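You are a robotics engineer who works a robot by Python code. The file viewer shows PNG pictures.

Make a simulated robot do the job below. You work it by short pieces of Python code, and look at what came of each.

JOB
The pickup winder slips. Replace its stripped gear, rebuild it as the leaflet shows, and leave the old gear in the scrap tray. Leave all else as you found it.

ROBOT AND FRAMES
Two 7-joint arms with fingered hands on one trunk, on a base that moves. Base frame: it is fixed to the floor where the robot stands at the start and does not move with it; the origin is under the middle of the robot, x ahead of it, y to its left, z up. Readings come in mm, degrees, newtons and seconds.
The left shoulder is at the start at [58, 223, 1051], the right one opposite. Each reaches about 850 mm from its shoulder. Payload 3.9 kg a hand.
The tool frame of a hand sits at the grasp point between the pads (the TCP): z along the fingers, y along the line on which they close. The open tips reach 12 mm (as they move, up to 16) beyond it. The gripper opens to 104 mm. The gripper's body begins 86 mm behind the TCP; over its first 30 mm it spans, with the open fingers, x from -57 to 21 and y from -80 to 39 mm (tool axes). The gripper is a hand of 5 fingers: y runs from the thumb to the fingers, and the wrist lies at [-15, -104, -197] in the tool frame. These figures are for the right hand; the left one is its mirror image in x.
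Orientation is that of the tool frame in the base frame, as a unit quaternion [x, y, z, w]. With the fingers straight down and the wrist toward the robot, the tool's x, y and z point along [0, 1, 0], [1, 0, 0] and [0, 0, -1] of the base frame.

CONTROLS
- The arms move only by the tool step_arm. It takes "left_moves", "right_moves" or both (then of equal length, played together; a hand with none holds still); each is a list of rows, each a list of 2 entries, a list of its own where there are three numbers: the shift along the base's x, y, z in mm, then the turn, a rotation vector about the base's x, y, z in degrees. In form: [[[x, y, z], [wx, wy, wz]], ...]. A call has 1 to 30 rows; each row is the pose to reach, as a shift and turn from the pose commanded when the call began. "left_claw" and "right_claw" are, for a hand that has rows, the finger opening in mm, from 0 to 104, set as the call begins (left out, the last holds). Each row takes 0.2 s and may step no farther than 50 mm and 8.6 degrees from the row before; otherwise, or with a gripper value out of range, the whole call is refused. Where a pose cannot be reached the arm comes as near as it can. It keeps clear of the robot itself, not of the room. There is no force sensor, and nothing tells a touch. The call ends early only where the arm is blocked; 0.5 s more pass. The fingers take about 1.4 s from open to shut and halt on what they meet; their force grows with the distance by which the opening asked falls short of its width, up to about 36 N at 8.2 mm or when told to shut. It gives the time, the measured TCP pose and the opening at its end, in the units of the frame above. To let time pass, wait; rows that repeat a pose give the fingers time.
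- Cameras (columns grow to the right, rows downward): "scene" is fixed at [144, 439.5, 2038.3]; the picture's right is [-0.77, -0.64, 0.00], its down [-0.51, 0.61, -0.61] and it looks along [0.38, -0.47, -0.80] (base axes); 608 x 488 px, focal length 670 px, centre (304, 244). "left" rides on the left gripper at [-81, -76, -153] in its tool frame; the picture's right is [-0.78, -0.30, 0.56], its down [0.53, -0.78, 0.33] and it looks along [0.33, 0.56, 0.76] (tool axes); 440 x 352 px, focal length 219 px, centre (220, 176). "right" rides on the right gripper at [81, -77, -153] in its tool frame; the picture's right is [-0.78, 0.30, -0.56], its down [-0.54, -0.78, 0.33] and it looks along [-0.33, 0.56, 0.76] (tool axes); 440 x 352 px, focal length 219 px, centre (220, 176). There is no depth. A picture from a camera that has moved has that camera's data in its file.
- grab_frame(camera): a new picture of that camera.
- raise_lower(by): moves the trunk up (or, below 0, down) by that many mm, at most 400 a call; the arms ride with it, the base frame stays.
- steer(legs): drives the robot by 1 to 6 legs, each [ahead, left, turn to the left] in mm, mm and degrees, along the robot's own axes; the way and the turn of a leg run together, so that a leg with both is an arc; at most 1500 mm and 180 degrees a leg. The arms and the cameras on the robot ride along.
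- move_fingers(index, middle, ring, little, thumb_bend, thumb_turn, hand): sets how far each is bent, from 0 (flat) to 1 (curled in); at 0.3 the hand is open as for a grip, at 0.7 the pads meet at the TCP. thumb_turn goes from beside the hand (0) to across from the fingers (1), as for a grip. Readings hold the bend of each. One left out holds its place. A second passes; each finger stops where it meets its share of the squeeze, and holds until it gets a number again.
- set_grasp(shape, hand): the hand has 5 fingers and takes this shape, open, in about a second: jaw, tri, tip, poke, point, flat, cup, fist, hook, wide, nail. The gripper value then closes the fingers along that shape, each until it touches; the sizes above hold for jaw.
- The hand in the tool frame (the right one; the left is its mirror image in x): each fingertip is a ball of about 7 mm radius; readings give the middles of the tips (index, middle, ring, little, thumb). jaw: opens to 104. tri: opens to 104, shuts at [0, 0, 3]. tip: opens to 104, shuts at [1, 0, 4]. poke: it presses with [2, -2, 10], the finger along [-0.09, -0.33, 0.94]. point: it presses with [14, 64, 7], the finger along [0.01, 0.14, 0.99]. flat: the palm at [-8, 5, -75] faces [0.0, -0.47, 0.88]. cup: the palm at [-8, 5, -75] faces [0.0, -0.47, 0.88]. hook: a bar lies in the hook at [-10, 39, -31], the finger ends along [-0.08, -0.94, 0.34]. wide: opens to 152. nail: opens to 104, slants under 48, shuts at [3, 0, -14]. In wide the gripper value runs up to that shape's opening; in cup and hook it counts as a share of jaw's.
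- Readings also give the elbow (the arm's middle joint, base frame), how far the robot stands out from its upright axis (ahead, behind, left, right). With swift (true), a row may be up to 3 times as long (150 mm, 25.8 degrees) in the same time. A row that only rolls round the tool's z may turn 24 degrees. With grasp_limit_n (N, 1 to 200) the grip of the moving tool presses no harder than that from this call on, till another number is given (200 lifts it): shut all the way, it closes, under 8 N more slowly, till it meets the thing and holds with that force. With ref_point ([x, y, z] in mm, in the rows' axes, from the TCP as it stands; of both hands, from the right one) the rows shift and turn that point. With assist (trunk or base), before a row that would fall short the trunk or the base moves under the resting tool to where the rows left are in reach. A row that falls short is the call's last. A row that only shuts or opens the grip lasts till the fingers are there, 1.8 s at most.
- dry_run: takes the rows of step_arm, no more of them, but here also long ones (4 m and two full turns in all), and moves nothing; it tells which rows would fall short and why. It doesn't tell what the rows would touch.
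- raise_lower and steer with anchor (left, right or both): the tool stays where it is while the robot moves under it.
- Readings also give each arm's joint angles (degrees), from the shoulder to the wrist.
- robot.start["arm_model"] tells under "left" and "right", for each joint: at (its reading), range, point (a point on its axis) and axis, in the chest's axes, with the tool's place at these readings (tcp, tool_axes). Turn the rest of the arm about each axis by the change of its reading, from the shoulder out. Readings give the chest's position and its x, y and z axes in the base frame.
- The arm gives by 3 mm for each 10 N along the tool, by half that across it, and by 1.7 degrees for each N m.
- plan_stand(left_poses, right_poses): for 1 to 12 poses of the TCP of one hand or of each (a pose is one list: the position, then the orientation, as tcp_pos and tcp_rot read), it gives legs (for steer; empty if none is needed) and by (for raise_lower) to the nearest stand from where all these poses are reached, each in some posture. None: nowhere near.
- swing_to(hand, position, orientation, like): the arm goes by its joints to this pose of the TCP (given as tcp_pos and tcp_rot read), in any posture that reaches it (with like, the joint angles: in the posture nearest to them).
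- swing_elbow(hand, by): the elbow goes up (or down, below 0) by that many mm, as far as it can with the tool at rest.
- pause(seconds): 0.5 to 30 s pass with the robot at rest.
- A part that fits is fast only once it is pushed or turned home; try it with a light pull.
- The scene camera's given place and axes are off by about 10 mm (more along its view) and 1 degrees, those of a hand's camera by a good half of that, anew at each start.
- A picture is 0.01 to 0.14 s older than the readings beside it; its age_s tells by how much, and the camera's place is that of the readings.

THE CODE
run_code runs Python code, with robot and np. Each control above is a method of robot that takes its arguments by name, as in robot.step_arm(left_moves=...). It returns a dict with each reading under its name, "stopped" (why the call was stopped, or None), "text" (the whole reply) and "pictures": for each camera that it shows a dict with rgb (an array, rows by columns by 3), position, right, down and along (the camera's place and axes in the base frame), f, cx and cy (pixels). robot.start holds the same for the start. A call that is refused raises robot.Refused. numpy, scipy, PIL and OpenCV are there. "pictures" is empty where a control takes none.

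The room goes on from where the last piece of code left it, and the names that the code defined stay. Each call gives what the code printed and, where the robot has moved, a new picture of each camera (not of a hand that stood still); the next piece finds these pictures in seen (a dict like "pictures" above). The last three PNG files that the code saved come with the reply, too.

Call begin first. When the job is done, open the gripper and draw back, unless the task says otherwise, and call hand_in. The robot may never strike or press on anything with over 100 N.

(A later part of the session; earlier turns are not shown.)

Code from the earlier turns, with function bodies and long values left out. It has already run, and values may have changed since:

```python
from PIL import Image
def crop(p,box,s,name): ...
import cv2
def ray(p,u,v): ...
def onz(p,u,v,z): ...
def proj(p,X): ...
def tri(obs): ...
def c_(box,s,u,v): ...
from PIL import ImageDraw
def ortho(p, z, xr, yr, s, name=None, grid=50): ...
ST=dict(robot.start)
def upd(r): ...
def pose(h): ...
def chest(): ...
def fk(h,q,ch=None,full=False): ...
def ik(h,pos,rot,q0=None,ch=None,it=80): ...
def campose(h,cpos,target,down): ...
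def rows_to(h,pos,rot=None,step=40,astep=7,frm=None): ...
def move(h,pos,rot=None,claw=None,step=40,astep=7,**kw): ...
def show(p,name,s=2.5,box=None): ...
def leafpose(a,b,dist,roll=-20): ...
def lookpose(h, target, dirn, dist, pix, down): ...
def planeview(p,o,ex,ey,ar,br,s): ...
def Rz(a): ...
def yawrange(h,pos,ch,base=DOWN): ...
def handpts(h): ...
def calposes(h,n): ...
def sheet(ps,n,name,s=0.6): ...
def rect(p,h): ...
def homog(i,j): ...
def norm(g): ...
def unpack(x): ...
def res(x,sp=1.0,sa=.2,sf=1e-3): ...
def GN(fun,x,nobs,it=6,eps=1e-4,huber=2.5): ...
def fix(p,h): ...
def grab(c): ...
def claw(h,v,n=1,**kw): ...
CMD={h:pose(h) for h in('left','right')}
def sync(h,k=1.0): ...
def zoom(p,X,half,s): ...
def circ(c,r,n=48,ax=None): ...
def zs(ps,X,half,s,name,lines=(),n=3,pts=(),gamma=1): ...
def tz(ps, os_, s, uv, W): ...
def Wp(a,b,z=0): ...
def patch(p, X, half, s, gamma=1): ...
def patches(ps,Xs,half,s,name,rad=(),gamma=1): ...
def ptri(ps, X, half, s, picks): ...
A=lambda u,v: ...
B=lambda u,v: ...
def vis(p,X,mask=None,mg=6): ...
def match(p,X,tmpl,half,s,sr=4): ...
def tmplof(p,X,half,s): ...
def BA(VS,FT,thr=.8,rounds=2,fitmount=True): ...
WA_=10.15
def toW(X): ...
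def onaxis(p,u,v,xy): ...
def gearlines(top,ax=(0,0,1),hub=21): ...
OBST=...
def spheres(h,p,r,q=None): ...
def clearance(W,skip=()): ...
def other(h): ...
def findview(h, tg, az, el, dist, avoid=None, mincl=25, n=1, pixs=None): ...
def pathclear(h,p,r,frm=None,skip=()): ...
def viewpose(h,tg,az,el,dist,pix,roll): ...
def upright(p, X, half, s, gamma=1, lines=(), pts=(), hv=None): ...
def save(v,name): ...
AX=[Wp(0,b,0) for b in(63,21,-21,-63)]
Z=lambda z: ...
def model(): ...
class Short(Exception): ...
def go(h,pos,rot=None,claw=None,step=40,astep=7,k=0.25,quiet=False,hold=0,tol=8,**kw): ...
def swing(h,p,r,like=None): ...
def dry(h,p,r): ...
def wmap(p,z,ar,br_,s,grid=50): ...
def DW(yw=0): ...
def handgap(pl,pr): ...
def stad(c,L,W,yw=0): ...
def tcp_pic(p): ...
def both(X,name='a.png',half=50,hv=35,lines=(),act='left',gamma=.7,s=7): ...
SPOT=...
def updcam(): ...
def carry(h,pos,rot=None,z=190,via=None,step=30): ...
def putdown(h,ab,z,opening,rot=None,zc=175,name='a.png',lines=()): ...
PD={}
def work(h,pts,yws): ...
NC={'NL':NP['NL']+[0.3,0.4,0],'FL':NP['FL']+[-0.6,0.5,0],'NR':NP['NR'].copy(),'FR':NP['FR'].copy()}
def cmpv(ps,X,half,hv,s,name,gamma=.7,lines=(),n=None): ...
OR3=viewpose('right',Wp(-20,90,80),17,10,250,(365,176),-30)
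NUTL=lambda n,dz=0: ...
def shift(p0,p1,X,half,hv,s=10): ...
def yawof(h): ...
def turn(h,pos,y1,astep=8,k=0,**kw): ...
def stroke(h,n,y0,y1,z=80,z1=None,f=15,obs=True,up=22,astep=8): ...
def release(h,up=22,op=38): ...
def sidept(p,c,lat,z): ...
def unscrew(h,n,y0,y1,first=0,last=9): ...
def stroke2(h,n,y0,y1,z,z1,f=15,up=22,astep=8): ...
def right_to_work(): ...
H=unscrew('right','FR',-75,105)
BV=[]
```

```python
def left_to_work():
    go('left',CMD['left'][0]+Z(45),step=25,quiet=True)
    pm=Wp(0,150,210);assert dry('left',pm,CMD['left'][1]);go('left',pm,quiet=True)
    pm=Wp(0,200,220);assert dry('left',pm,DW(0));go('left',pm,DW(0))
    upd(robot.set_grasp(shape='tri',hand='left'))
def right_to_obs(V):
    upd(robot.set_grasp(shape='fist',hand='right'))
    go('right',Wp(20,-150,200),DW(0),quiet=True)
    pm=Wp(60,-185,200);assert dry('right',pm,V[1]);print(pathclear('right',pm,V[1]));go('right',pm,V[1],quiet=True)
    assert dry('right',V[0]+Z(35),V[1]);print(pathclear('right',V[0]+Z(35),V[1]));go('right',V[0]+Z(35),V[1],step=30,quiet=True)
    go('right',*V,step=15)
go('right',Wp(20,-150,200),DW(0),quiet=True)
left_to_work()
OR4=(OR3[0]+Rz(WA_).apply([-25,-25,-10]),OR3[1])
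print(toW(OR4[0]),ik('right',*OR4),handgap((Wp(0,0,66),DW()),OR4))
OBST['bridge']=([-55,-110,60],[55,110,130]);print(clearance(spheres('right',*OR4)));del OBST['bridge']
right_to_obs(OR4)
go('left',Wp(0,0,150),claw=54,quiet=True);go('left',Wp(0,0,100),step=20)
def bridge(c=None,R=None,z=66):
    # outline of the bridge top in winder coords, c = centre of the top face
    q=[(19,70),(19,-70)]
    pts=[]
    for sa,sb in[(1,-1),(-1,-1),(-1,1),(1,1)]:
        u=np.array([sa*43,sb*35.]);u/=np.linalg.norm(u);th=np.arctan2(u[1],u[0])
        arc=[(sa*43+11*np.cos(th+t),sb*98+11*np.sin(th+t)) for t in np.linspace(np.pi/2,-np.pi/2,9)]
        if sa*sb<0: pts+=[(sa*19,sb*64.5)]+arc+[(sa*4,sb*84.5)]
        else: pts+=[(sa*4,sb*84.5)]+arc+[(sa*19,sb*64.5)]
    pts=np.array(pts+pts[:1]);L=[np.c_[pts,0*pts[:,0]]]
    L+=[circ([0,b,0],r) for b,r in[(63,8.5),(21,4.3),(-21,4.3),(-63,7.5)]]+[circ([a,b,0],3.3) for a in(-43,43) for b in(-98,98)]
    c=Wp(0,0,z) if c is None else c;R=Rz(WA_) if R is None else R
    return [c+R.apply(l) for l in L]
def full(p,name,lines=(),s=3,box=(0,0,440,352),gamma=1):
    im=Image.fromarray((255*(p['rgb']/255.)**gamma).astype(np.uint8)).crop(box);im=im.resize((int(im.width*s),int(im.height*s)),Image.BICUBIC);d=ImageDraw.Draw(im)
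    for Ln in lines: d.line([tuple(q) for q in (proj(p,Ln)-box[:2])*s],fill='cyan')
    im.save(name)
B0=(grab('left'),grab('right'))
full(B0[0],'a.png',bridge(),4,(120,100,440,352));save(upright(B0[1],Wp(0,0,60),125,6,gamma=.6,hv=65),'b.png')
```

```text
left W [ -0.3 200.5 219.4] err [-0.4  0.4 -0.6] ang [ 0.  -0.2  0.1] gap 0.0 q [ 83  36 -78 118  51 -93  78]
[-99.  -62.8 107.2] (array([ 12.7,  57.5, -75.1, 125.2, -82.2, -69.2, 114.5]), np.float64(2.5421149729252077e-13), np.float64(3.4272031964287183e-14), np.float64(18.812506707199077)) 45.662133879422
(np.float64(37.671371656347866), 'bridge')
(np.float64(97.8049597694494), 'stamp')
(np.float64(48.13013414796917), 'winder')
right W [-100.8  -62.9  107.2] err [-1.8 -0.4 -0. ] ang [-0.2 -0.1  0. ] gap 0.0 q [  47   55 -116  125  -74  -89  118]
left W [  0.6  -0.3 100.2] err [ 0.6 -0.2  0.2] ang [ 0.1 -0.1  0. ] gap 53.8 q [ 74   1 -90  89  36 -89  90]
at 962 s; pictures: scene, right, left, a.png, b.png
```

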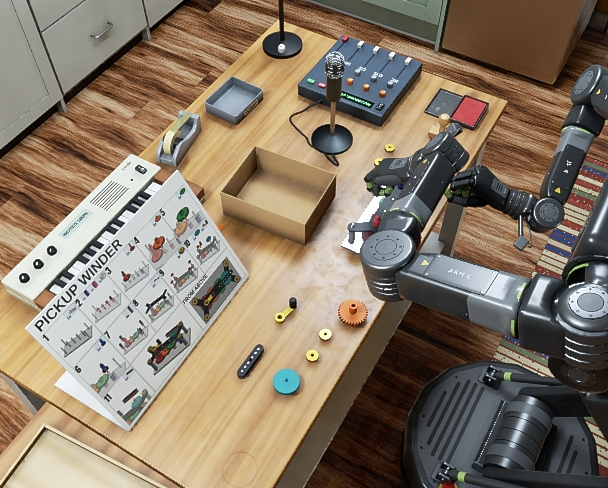

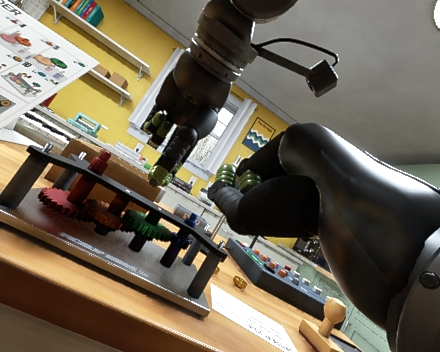

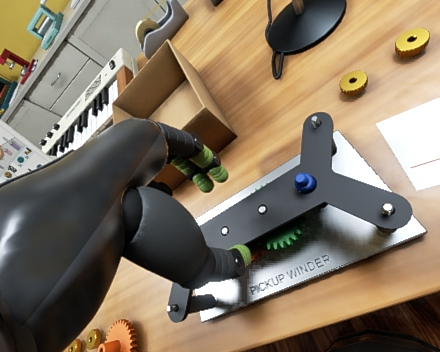

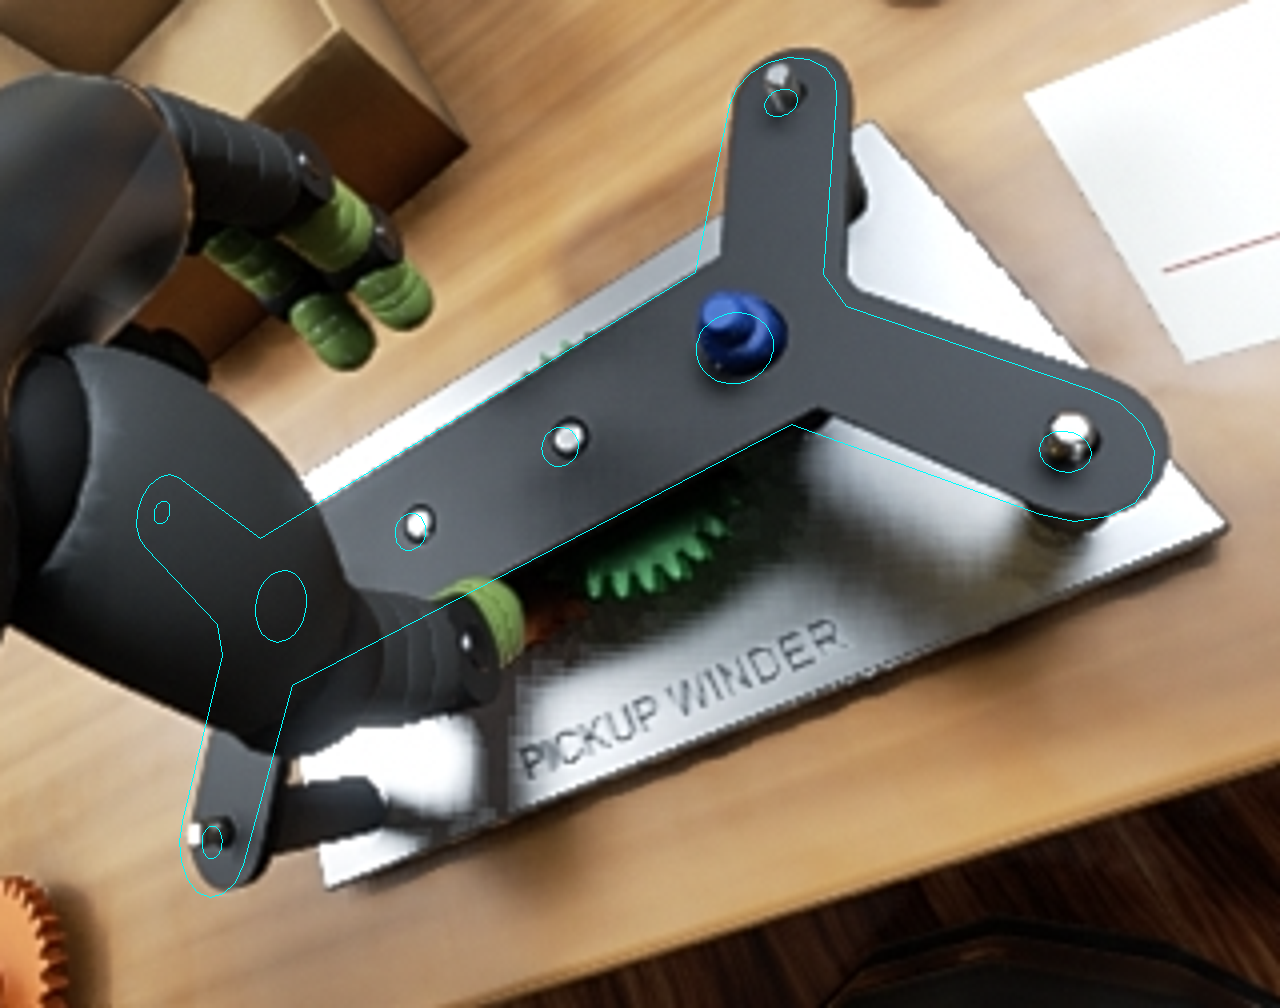

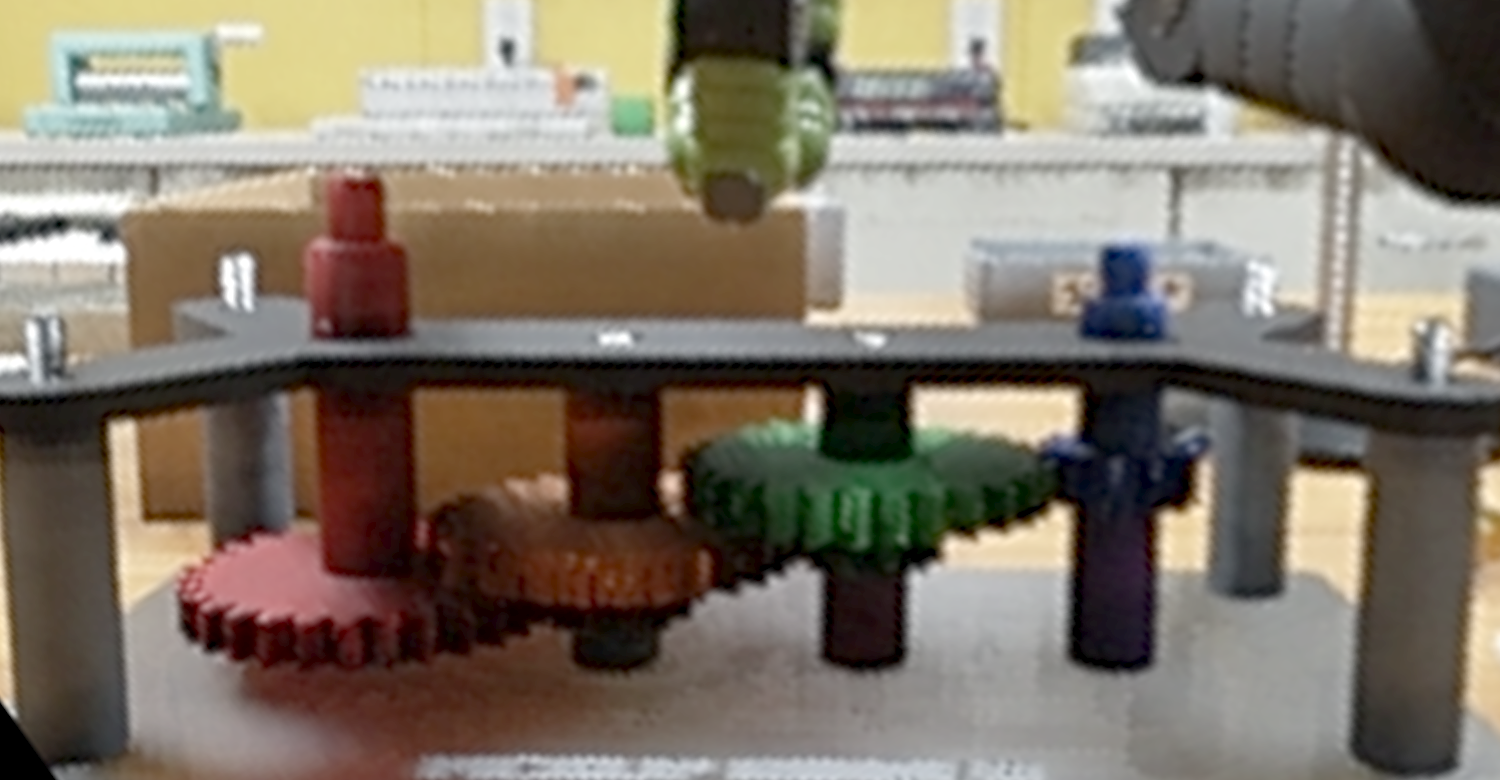

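```python
def obs_all(name,X=None,half=125,hv=50,s=6,lines=(),h='right'):
    o=grab(h);save(upright(o,Wp(0,0,75) if X is None else X,half,s,gamma=.6,hv=hv,lines=lines),name);return o
go('left',Wp(0.8,0,66.3),step=8)
claw('left',0,3,grasp_limit_n=20)
GB0=grab('left');print(ST['left_fingertips'],toW(tcp_pic(GB0)[0]));GBcmd=CMD['left']
obs_all('a.png')
go('left',CMD['left'][0]+Z(4),step=1,k=0)
obs_all('b.png');print(ST['left_fingertips'])
```

```text
left W [ 0.5 -1.4 65.5] err [-0.1 -1.4 -0.8] ang [-0.1 -0.1  0. ] gap 53.8 q [ 72   1 -93  86  33 -85  91]
[[-9.0, 22.2, 4.4], [9.0, 22.7, 3.7], [25.6, -7.6, -60.8], [36.6, -7.7, -65.7], [-0.3, -25.2, 2.9]] [ 1.6  1.3 65.4]
left W [ 0.3 -0.6 70.7] err [-0.4 -0.3  0.6] ang [-0.1 -0.1  0. ] gap 31.1 q [ 72   1 -93  87  34 -86  91]
[[-9.0, 22.2, 4.4], [9.0, 22.7, 3.7], [25.9, -4.2, -66.1], [37.0, -6.8, -70.8], [-0.3, -25.2, 2.9]]
at 967 s; pictures: scene, left, a.png, b.png
```

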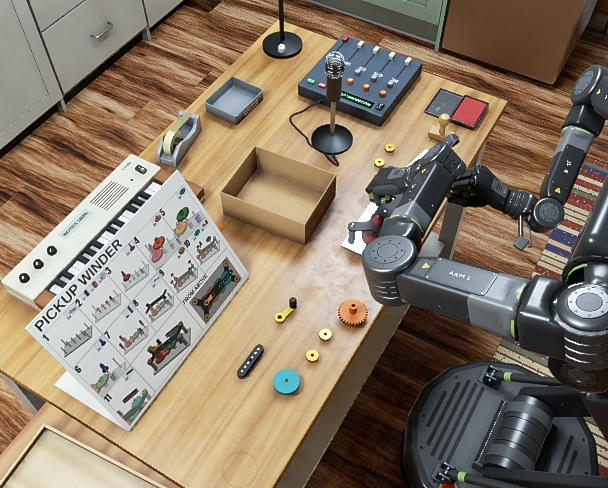

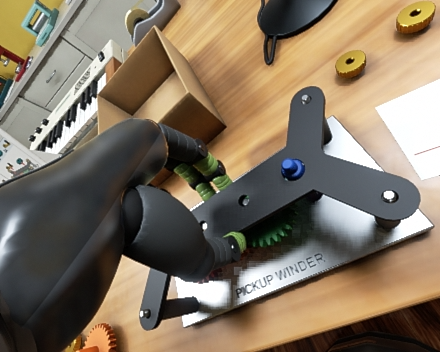

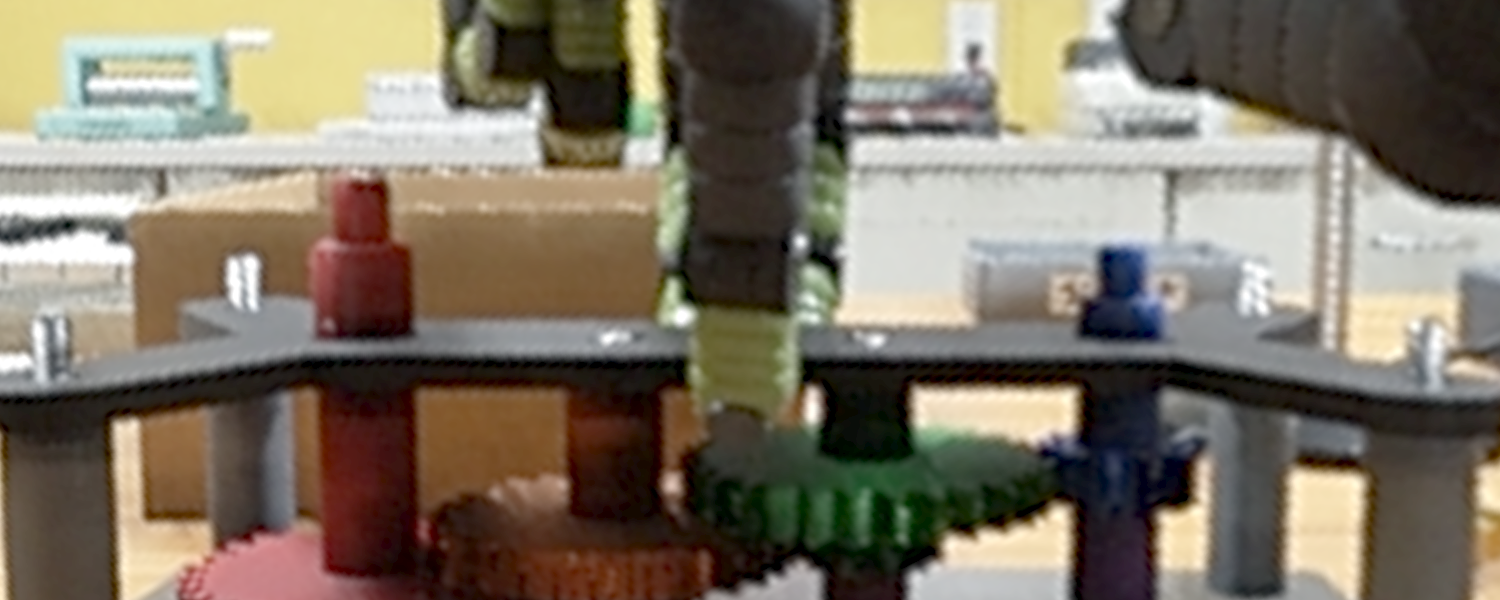

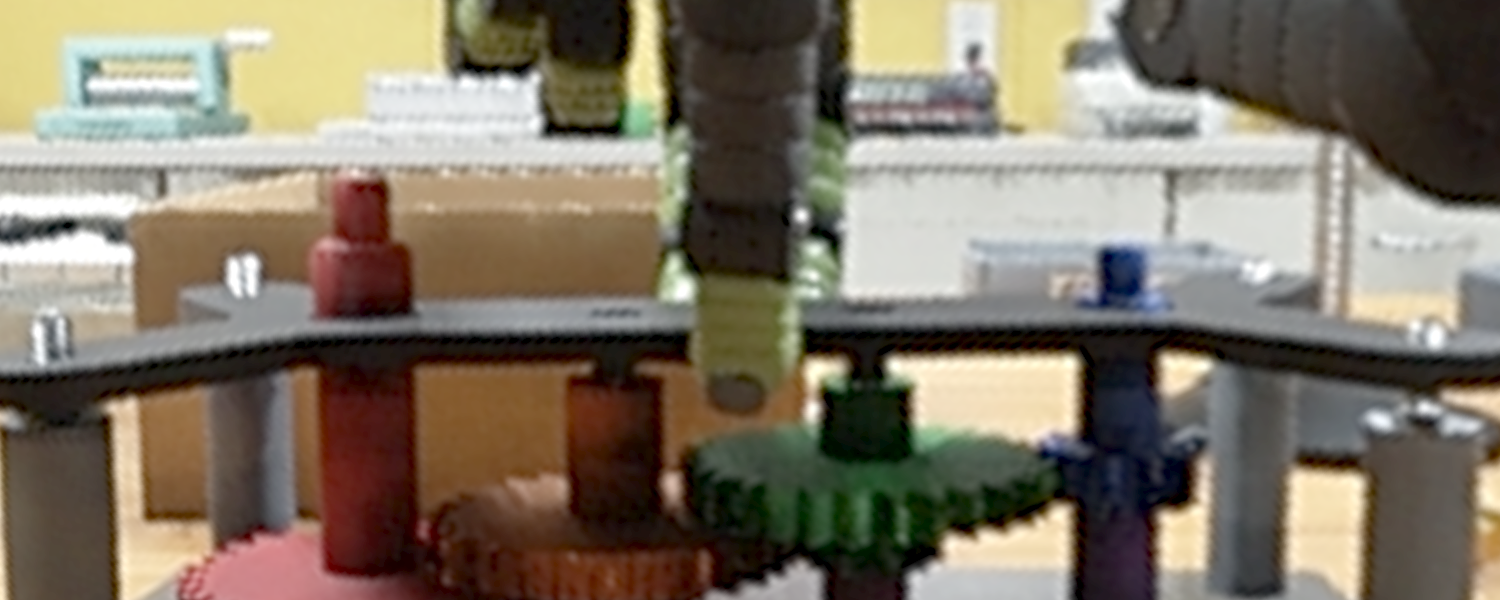

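```python
go('left',CMD['left'][0]+Z(7),step=1,k=0)
obs_all('a.png');GB1=grab('left')
go('left',CMD['left'][0]+Z(7),step=1,k=0)
obs_all('b.png');print(ST['left_fingertips']);GB2=grab('left')
```

```text
left W [ 0.6 -0.3 78.1] err [-0.2  0.   1. ] ang [-0.1 -0.1  0. ] gap 31.0 q [ 72   1 -92  87  34 -86  90]
left W [ 1.2  0.3 84. ] err [ 0.3  0.7 -0.1] ang [-0.1 -0.1  0. ] gap 31.0 q [ 73   1 -92  88  35 -87  90]
[[-9.0, 22.2, 4.4], [9.0, 22.7, 3.7], [25.9, -4.2, -66.1], [37.0, -6.8, -70.8], [-0.3, -25.2, 2.9]]
at 971 s; pictures: scene, left, a.png, b.png
```

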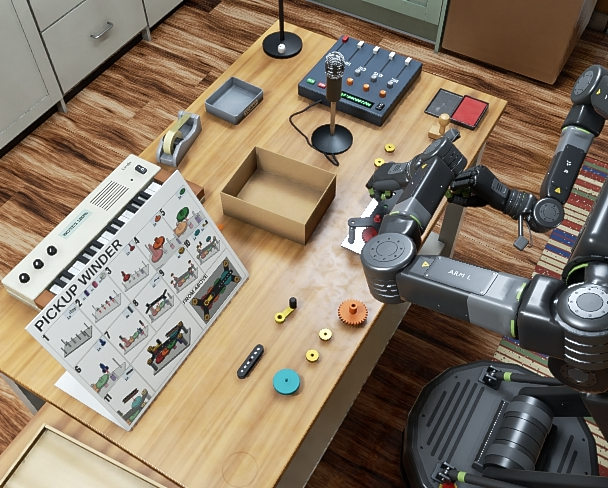

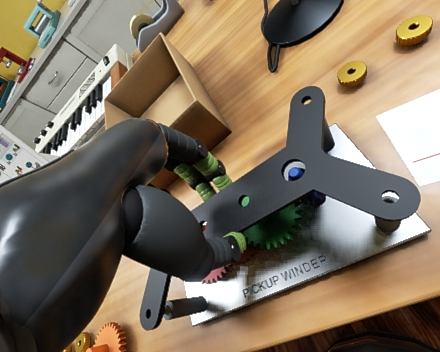

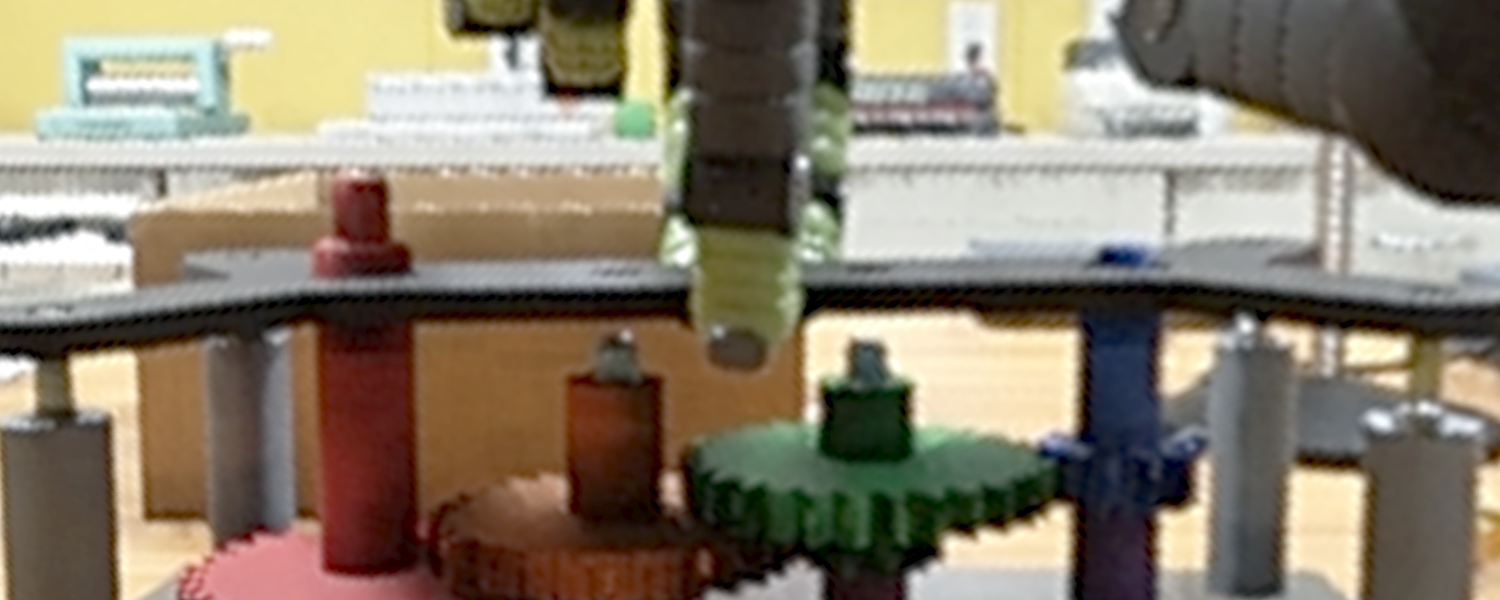

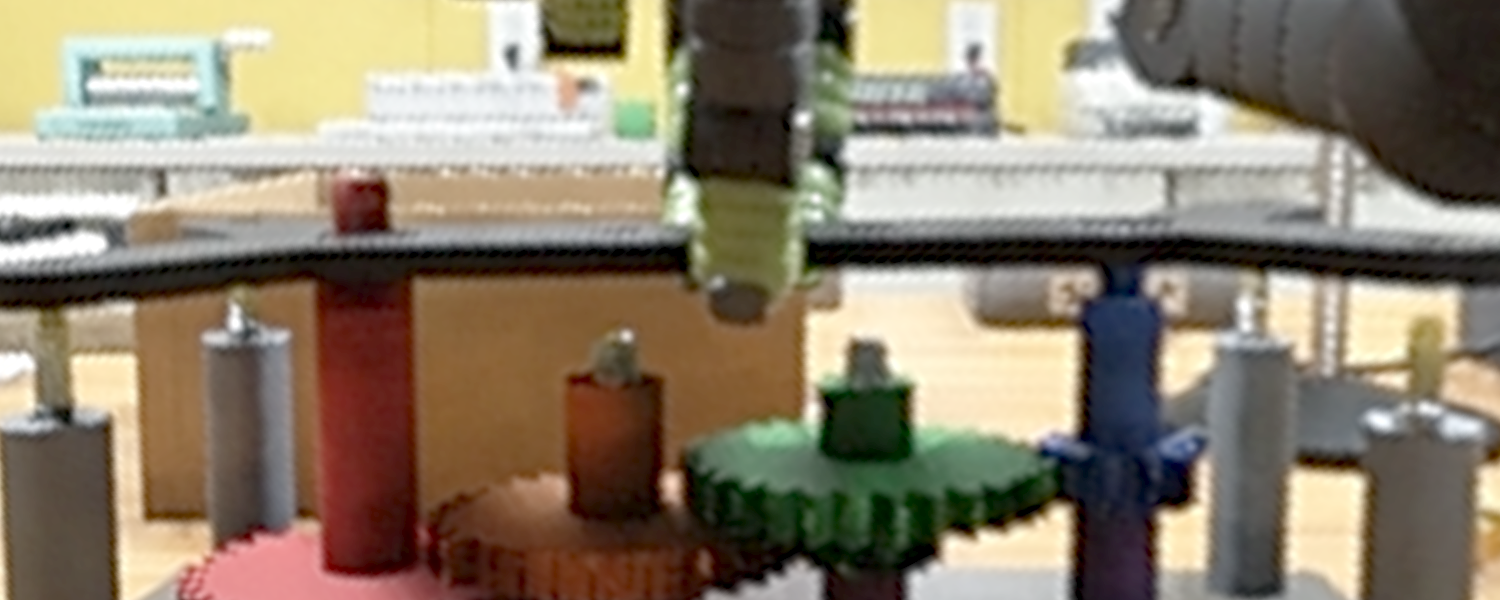

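```python
go('left',CMD['left'][0]+Z(20),step=2,k=0)
obs_all('a.png');GB3=grab('left')
go('left',CMD['left'][0]+Z(30),step=6,k=0)
GB4=grab('left')
def blend(a,b,name,box=(120,60,440,352),s=4):
    ga,gb=[cv2.cvtColor(x['rgb'],cv2.COLOR_RGB2GRAY) for x in(a,b)]
    im=(255*(np.stack([ga,gb,gb],-1)/255.)**.7).astype(np.uint8);crop(im,box,s,name)
blend(GB0,GB4,'b.png')
```

```text
left W [  1.4   0.5 104. ] err [ 0.5  0.9 -0.1] ang [-0.1 -0.1  0. ] gap 31.0 q [ 74   1 -90  89  36 -89  89]
left W [  1.5   1.2 135.1] err [0.5 1.7 1. ] ang [ 0.1 -0.1  0. ] gap 31.0 q [ 77   1 -87  90  38 -92  88]
at 974 s; pictures: scene, left, a.png, b.png
```

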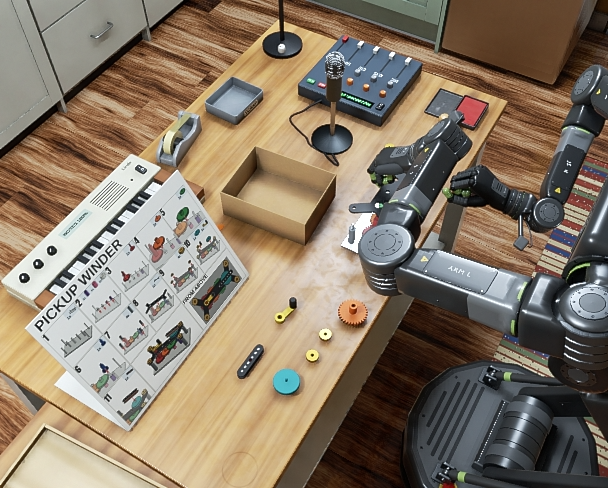

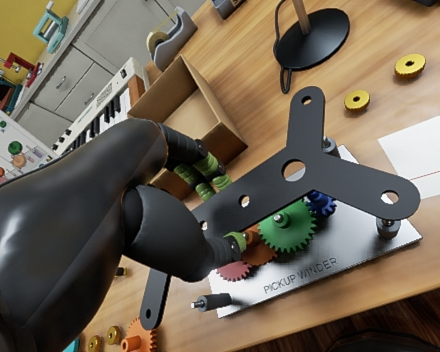

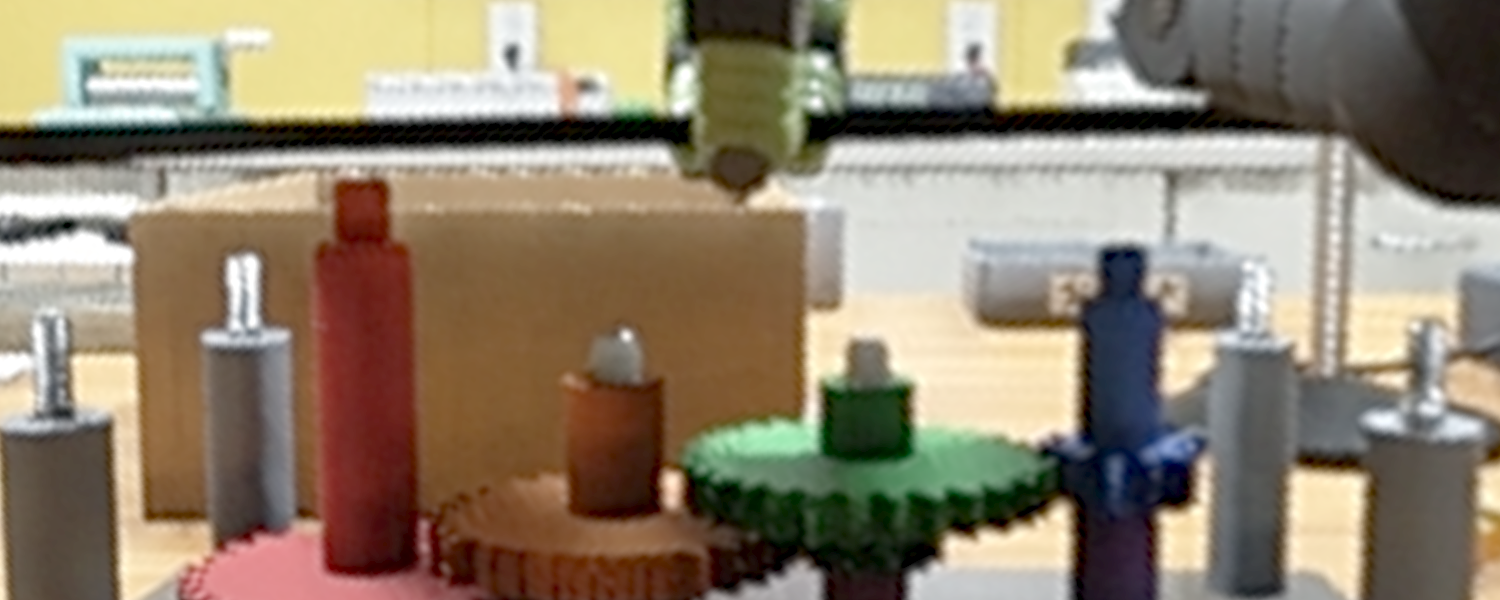

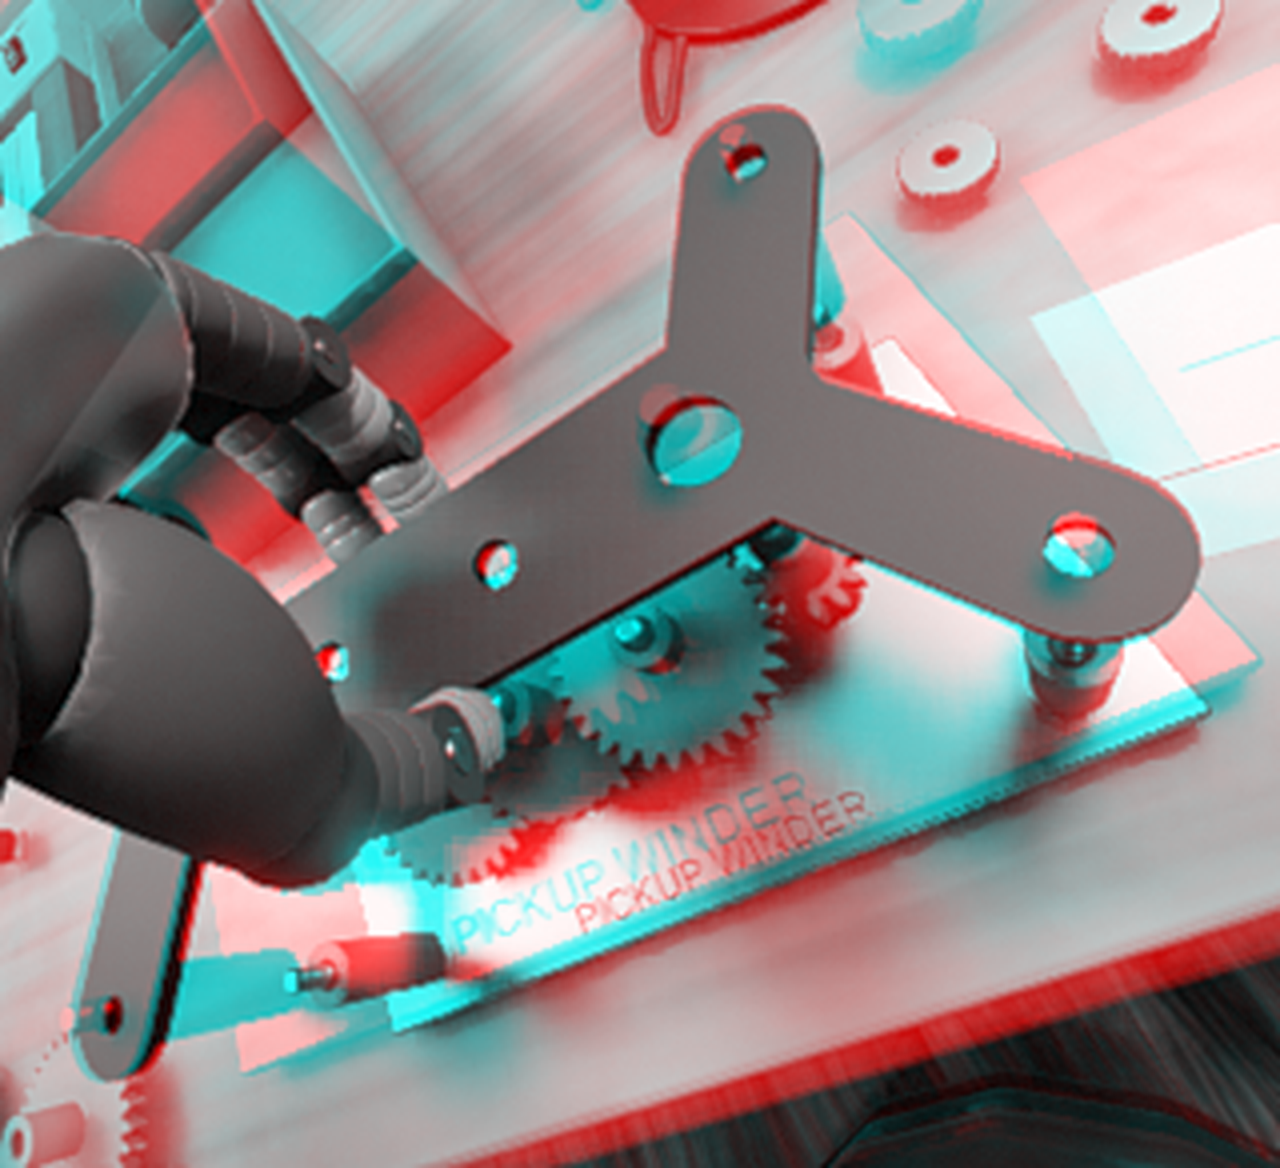

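```python
go('left',Wp(0,0,165),step=10,quiet=True)
go('left',Wp(10,540,165),step=20)
GB5=grab('left')
Side0=grab('right');save(upright(Side0,Wp(0,0,45),100,7.5,gamma=.6,hv=50),'c.png')
right_to_work()
TV=[]
for a,b,z,yw in[(50,-90,130,0),(55,-40,130,-20),(30,-20,130,20)]:
    go('right',Wp(a,b,z),DW(yw),claw=80,quiet=True);TV.append(grab('right'))
sheet([wmap(TV[0],48,(-45,45),(-90,50),5.5,10),wmap(TV[1],48,(-45,45),(-90,50),5.5,10),wmap(TV[1],38,(-45,45),(-40,100),5.5,10),wmap(TV[2],38,(-45,45),(-40,100),5.5,10)],2,'a.png',1)
blend(GB4,GB5,'b.png',s=2.5)
```

```text
left W [ 10.4 540.8 164.3] err [ 0.2  0.9 -0.7] ang [-0.1 -0.1  0. ] gap 30.7 q [ 72  82 -77 105  68 -52  30]
(np.float64(58.425927919238944), 'winder')
(np.float64(96.78396786302858), 'winder')
right W [  21.  -150.5  199.4] err [ 1.1 -0.3 -0.6] ang [ 0.1 -0.2 -0.2] gap 0.0 q [ 104   62 -106  116   60  -62   63]
at 993 s; pictures: scene, right, left, c.png, a.png, b.png
```

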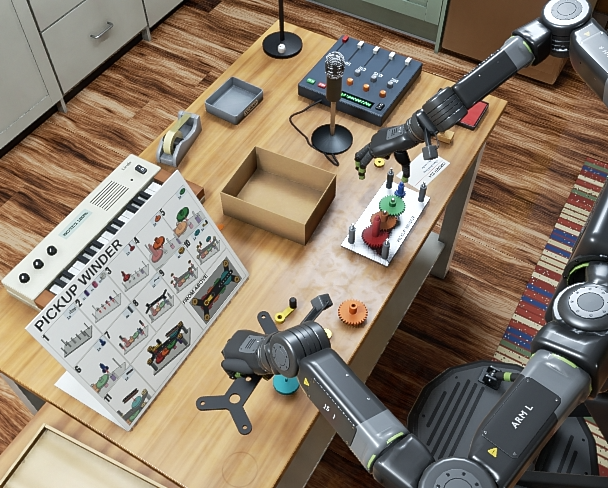

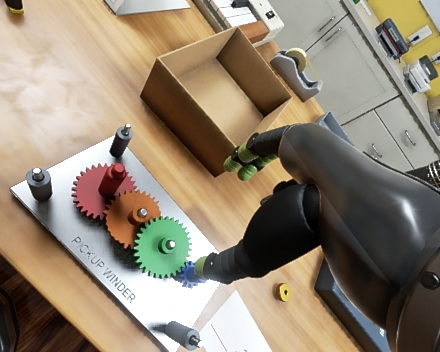

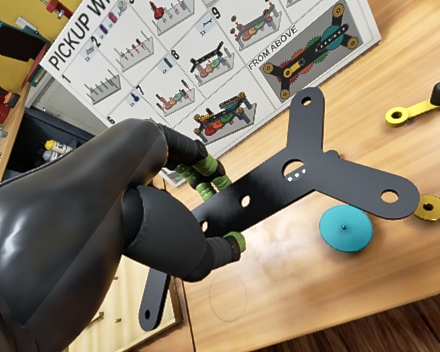

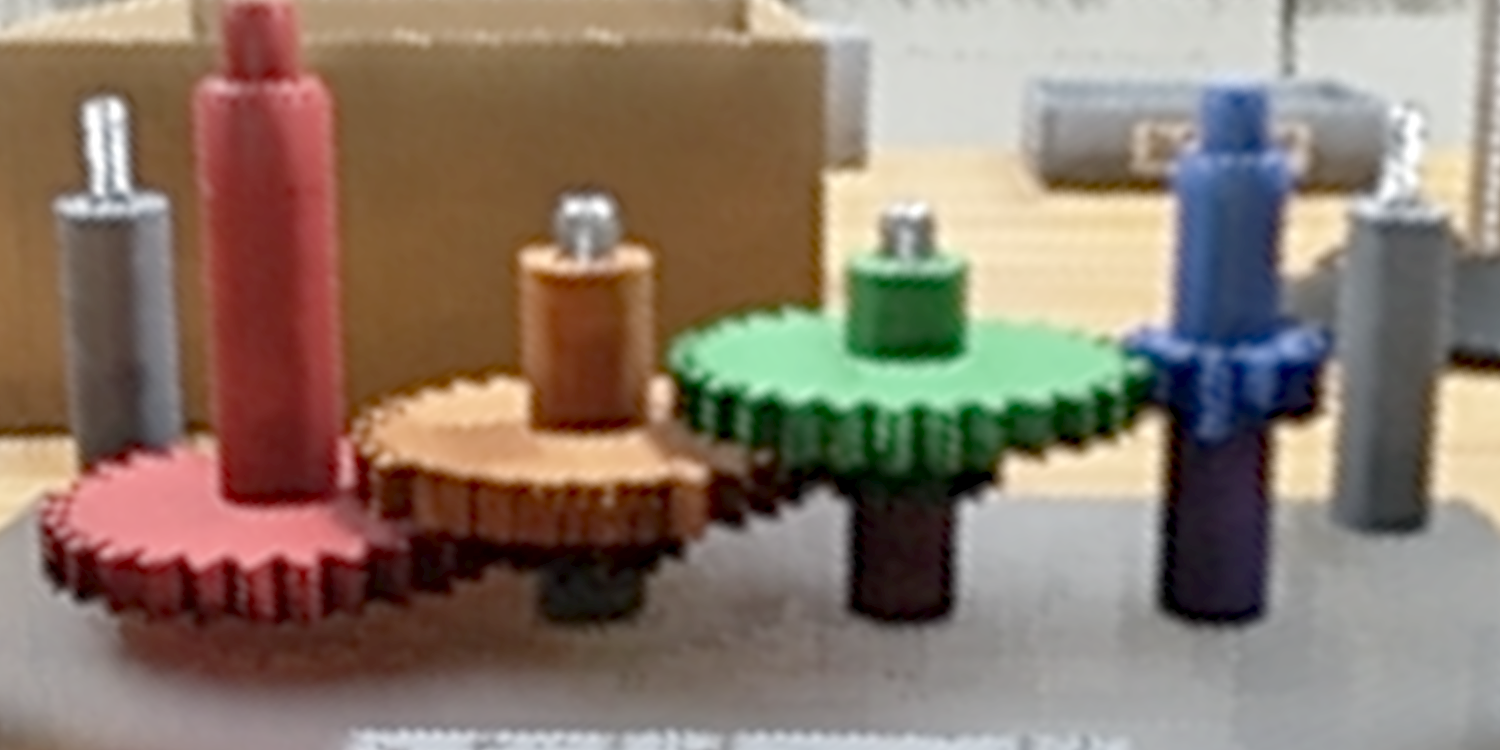

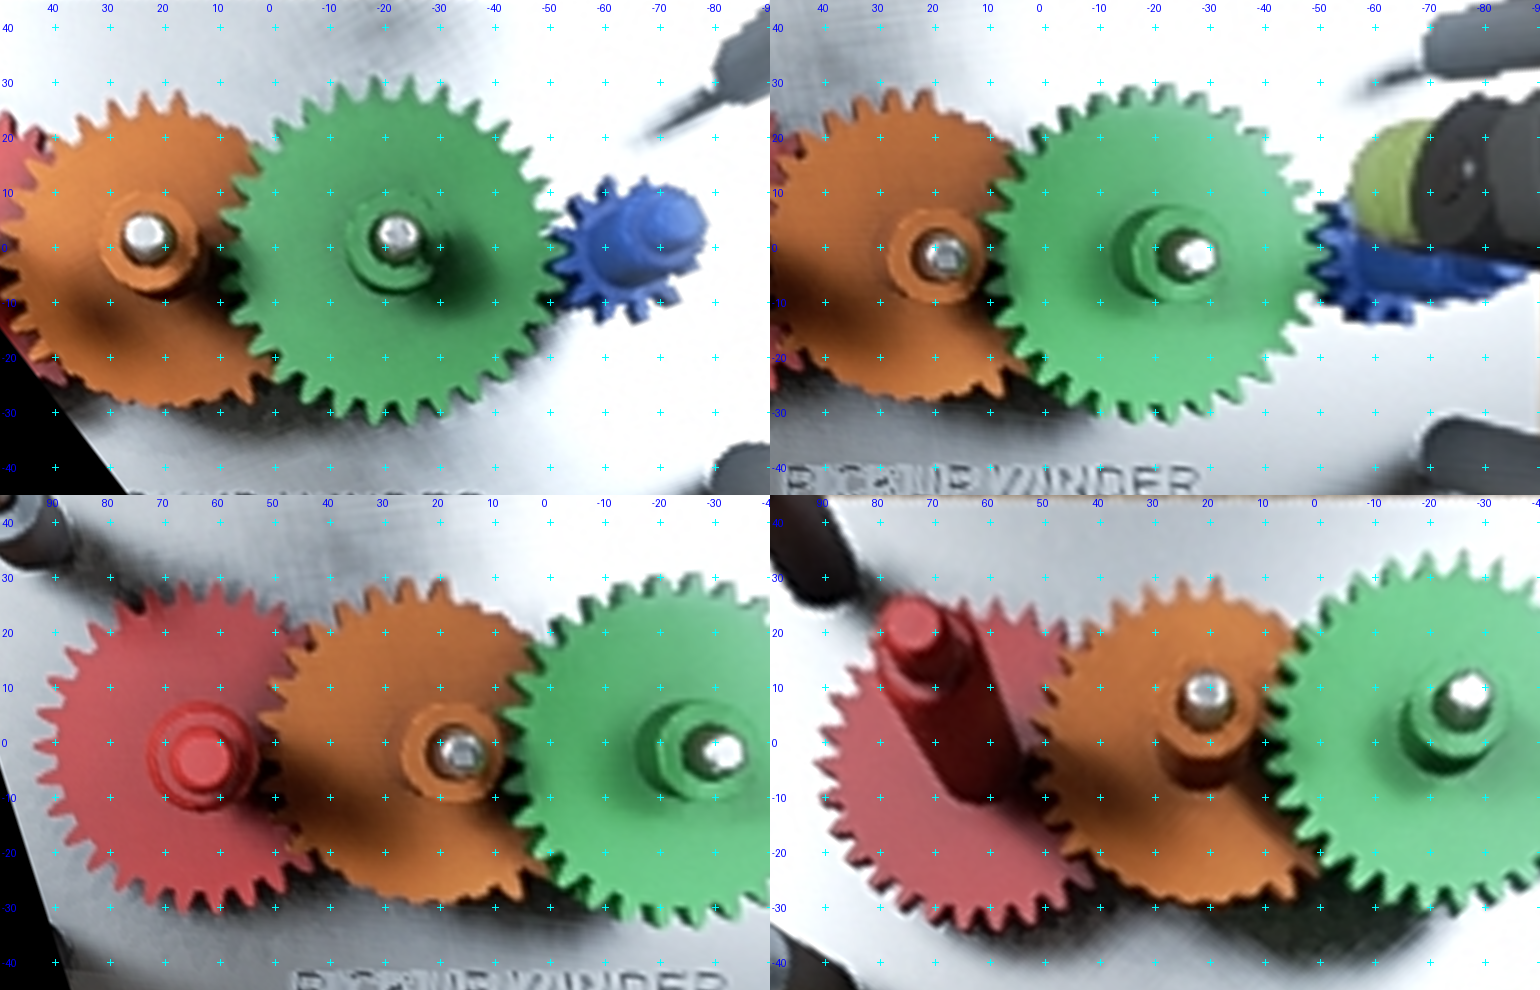

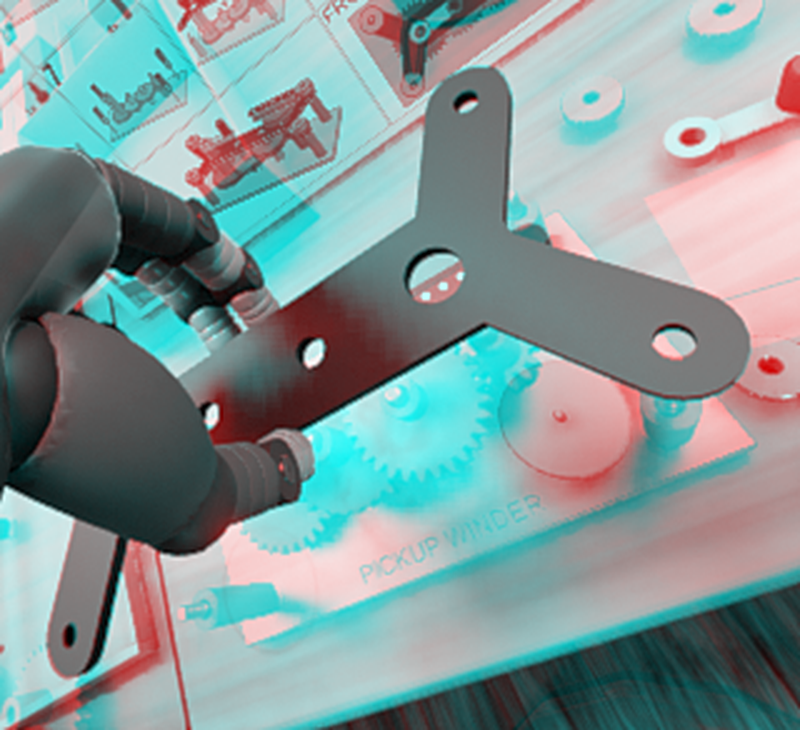

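```python
def gear(c,top,hub,ax=(0,0,1)):
    ax=np.array(ax,float);ax/=np.linalg.norm(ax);T=np.array([c[0],c[1],800+top])
    return [circ(T,8,ax=ax),circ(T,4.2,ax=ax),circ(T-ax*hub,31,ax=ax)]
def own(h,X,name,lines=(),half=60,s=6,gamma=.8):
    p=grab(h);zs([p],X,half,s,name,lines,gamma=gamma);print(name,'pic tcp',toW(tcp_pic(p)[0]),'cmd',toW(CMD[h][0]),'gap',ST[h+'_finger_gap'],[ST[h+'_fingertips'][i] for i in(0,1,4)]);return p
go('right',AX[2]+Z(120),DW(10),claw=76)
go('right',AX[2]+Z(75),step=15)
go('right',AX[2]+Z(48),step=7)
own('right',AX[2]+Z(48),'a.png',gear(AX[2],59.5,11.5),70,5)
claw('right',0,2,grasp_limit_n=15)
GG0=own('right',AX[2]+Z(48),'b.png',gear(AX[2],59.5,11.5),70,5)
```

```text
right W [ -0.6 -20.4 119.8] err [-0.7  0.5 -0.2] ang [ 0.2  0.1 -0.2] gap 76.3 q [  91   44 -108  116   44  -61   78]
right W [  1.2 -21.2  74.8] err [ 1.2 -0.  -0.2] ang [-0.   0.2  0. ] gap 74.9 q [  85   42 -110  113   37  -58   81]
right W [  0.1 -21.4  48.3] err [ 0.2 -0.3  0.3] ang [0. 0. 0.] gap 74.9 q [  82   41 -110  110   33  -56   82]
a.png pic tcp [ -1.3 -21.6  47.4] cmd [  0.  -21.1  48.1] gap 74.9 [[9.1, 44.7, 4.5], [-9.4, 45.4, 4.4], [-0.5, -45.7, 3.4]]
b.png pic tcp [ -1.5 -21.6  47.3] cmd [  0.  -21.1  48.1] gap 56.2 [[8.7, 35.8, 3.8], [-8.8, 36.6, 4.9], [0.0, -36.4, 3.0]]
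at 998 s; pictures: scene, right, a.png, b.png
```

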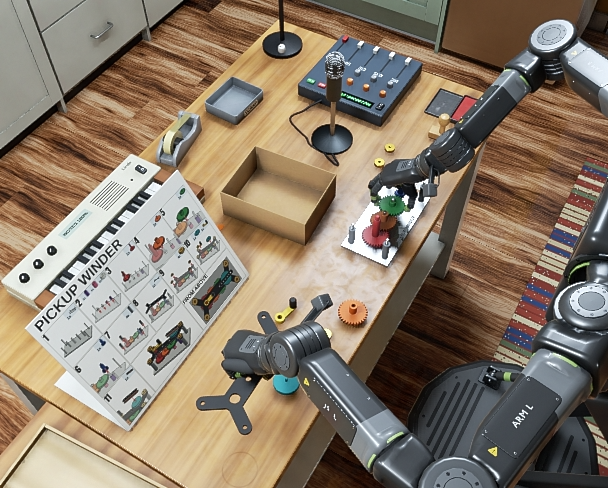

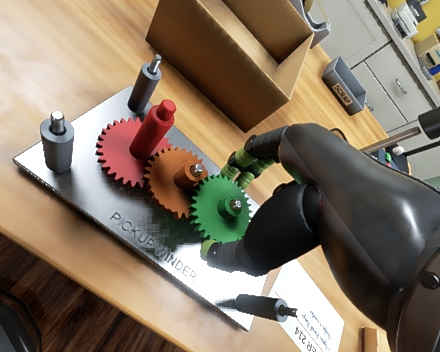

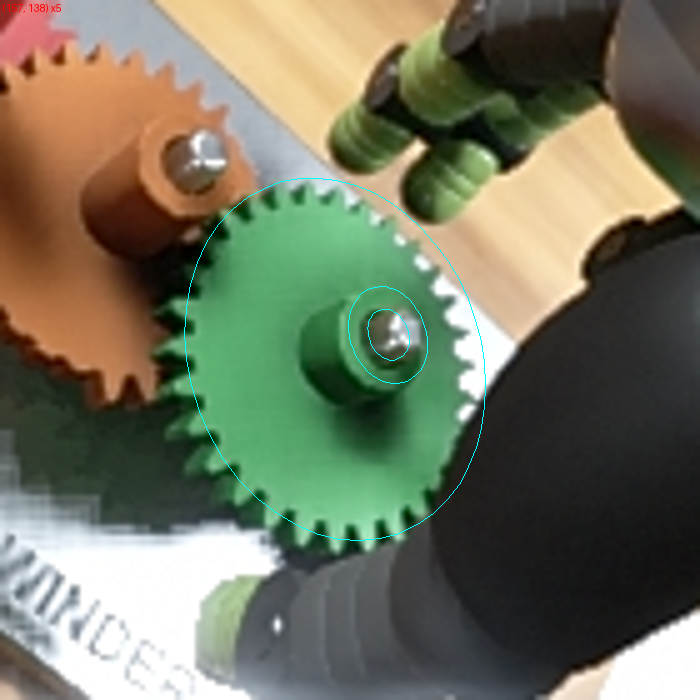

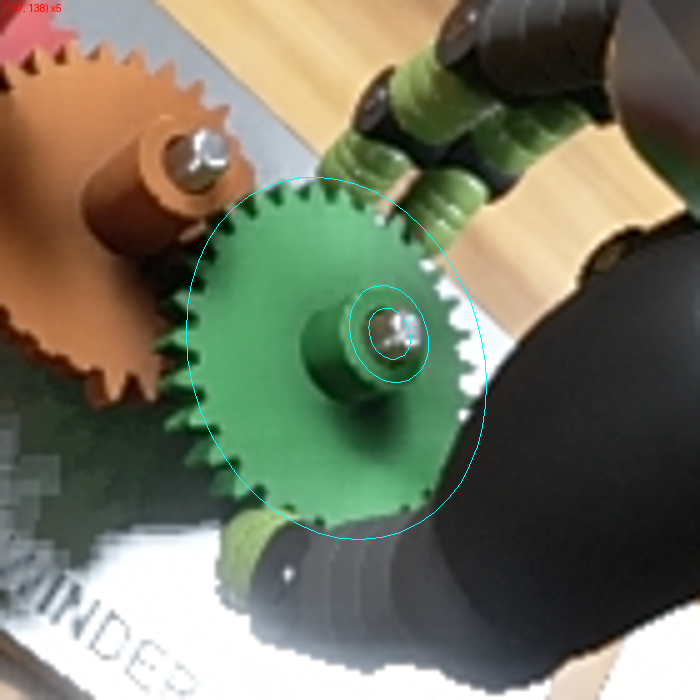

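```python
go('right',CMD['right'][0]+Z(15),step=1.5,k=0)
GG1=own('right',AX[2]+Z(50),'a.png',(),80,4)
go('right',CMD['right'][0]+Z(35),step=2.5,k=0)
GG2=own('right',AX[2]+Z(50),'b.png',(),80,4)
blend(GG0,GG2,'c.png',(160,140,290,270),6)
```

```text
right W [ -0.4 -19.8  63.1] err [-0.7  1.2  0. ] ang [0. 0. 0.] gap 54.6 q [  85   42 -111  112   36  -57   82]
a.png pic tcp [ -0.7 -20.2  62.4] cmd [  0.  -21.1  63.1] gap 54.6 [[9.4, 35.4, 2.9], [-8.8, 36.6, 4.9], [-1.4, -36.6, 2.5]]
right W [  0.  -20.8  97.8] err [-0.1  0.3 -0.3] ang [0. 0. 0.] gap 54.8 q [  89   43 -109  115   41  -60   79]
b.png pic tcp [ -0.1 -20.8  98. ] cmd [  0.  -21.1  98.1] gap 54.8 [[9.4, 35.4, 2.9], [-8.8, 36.6, 4.9], [0.0, -34.7, 3.2]]
at 1004 s; pictures: scene, right, a.png, b.png, c.png
```

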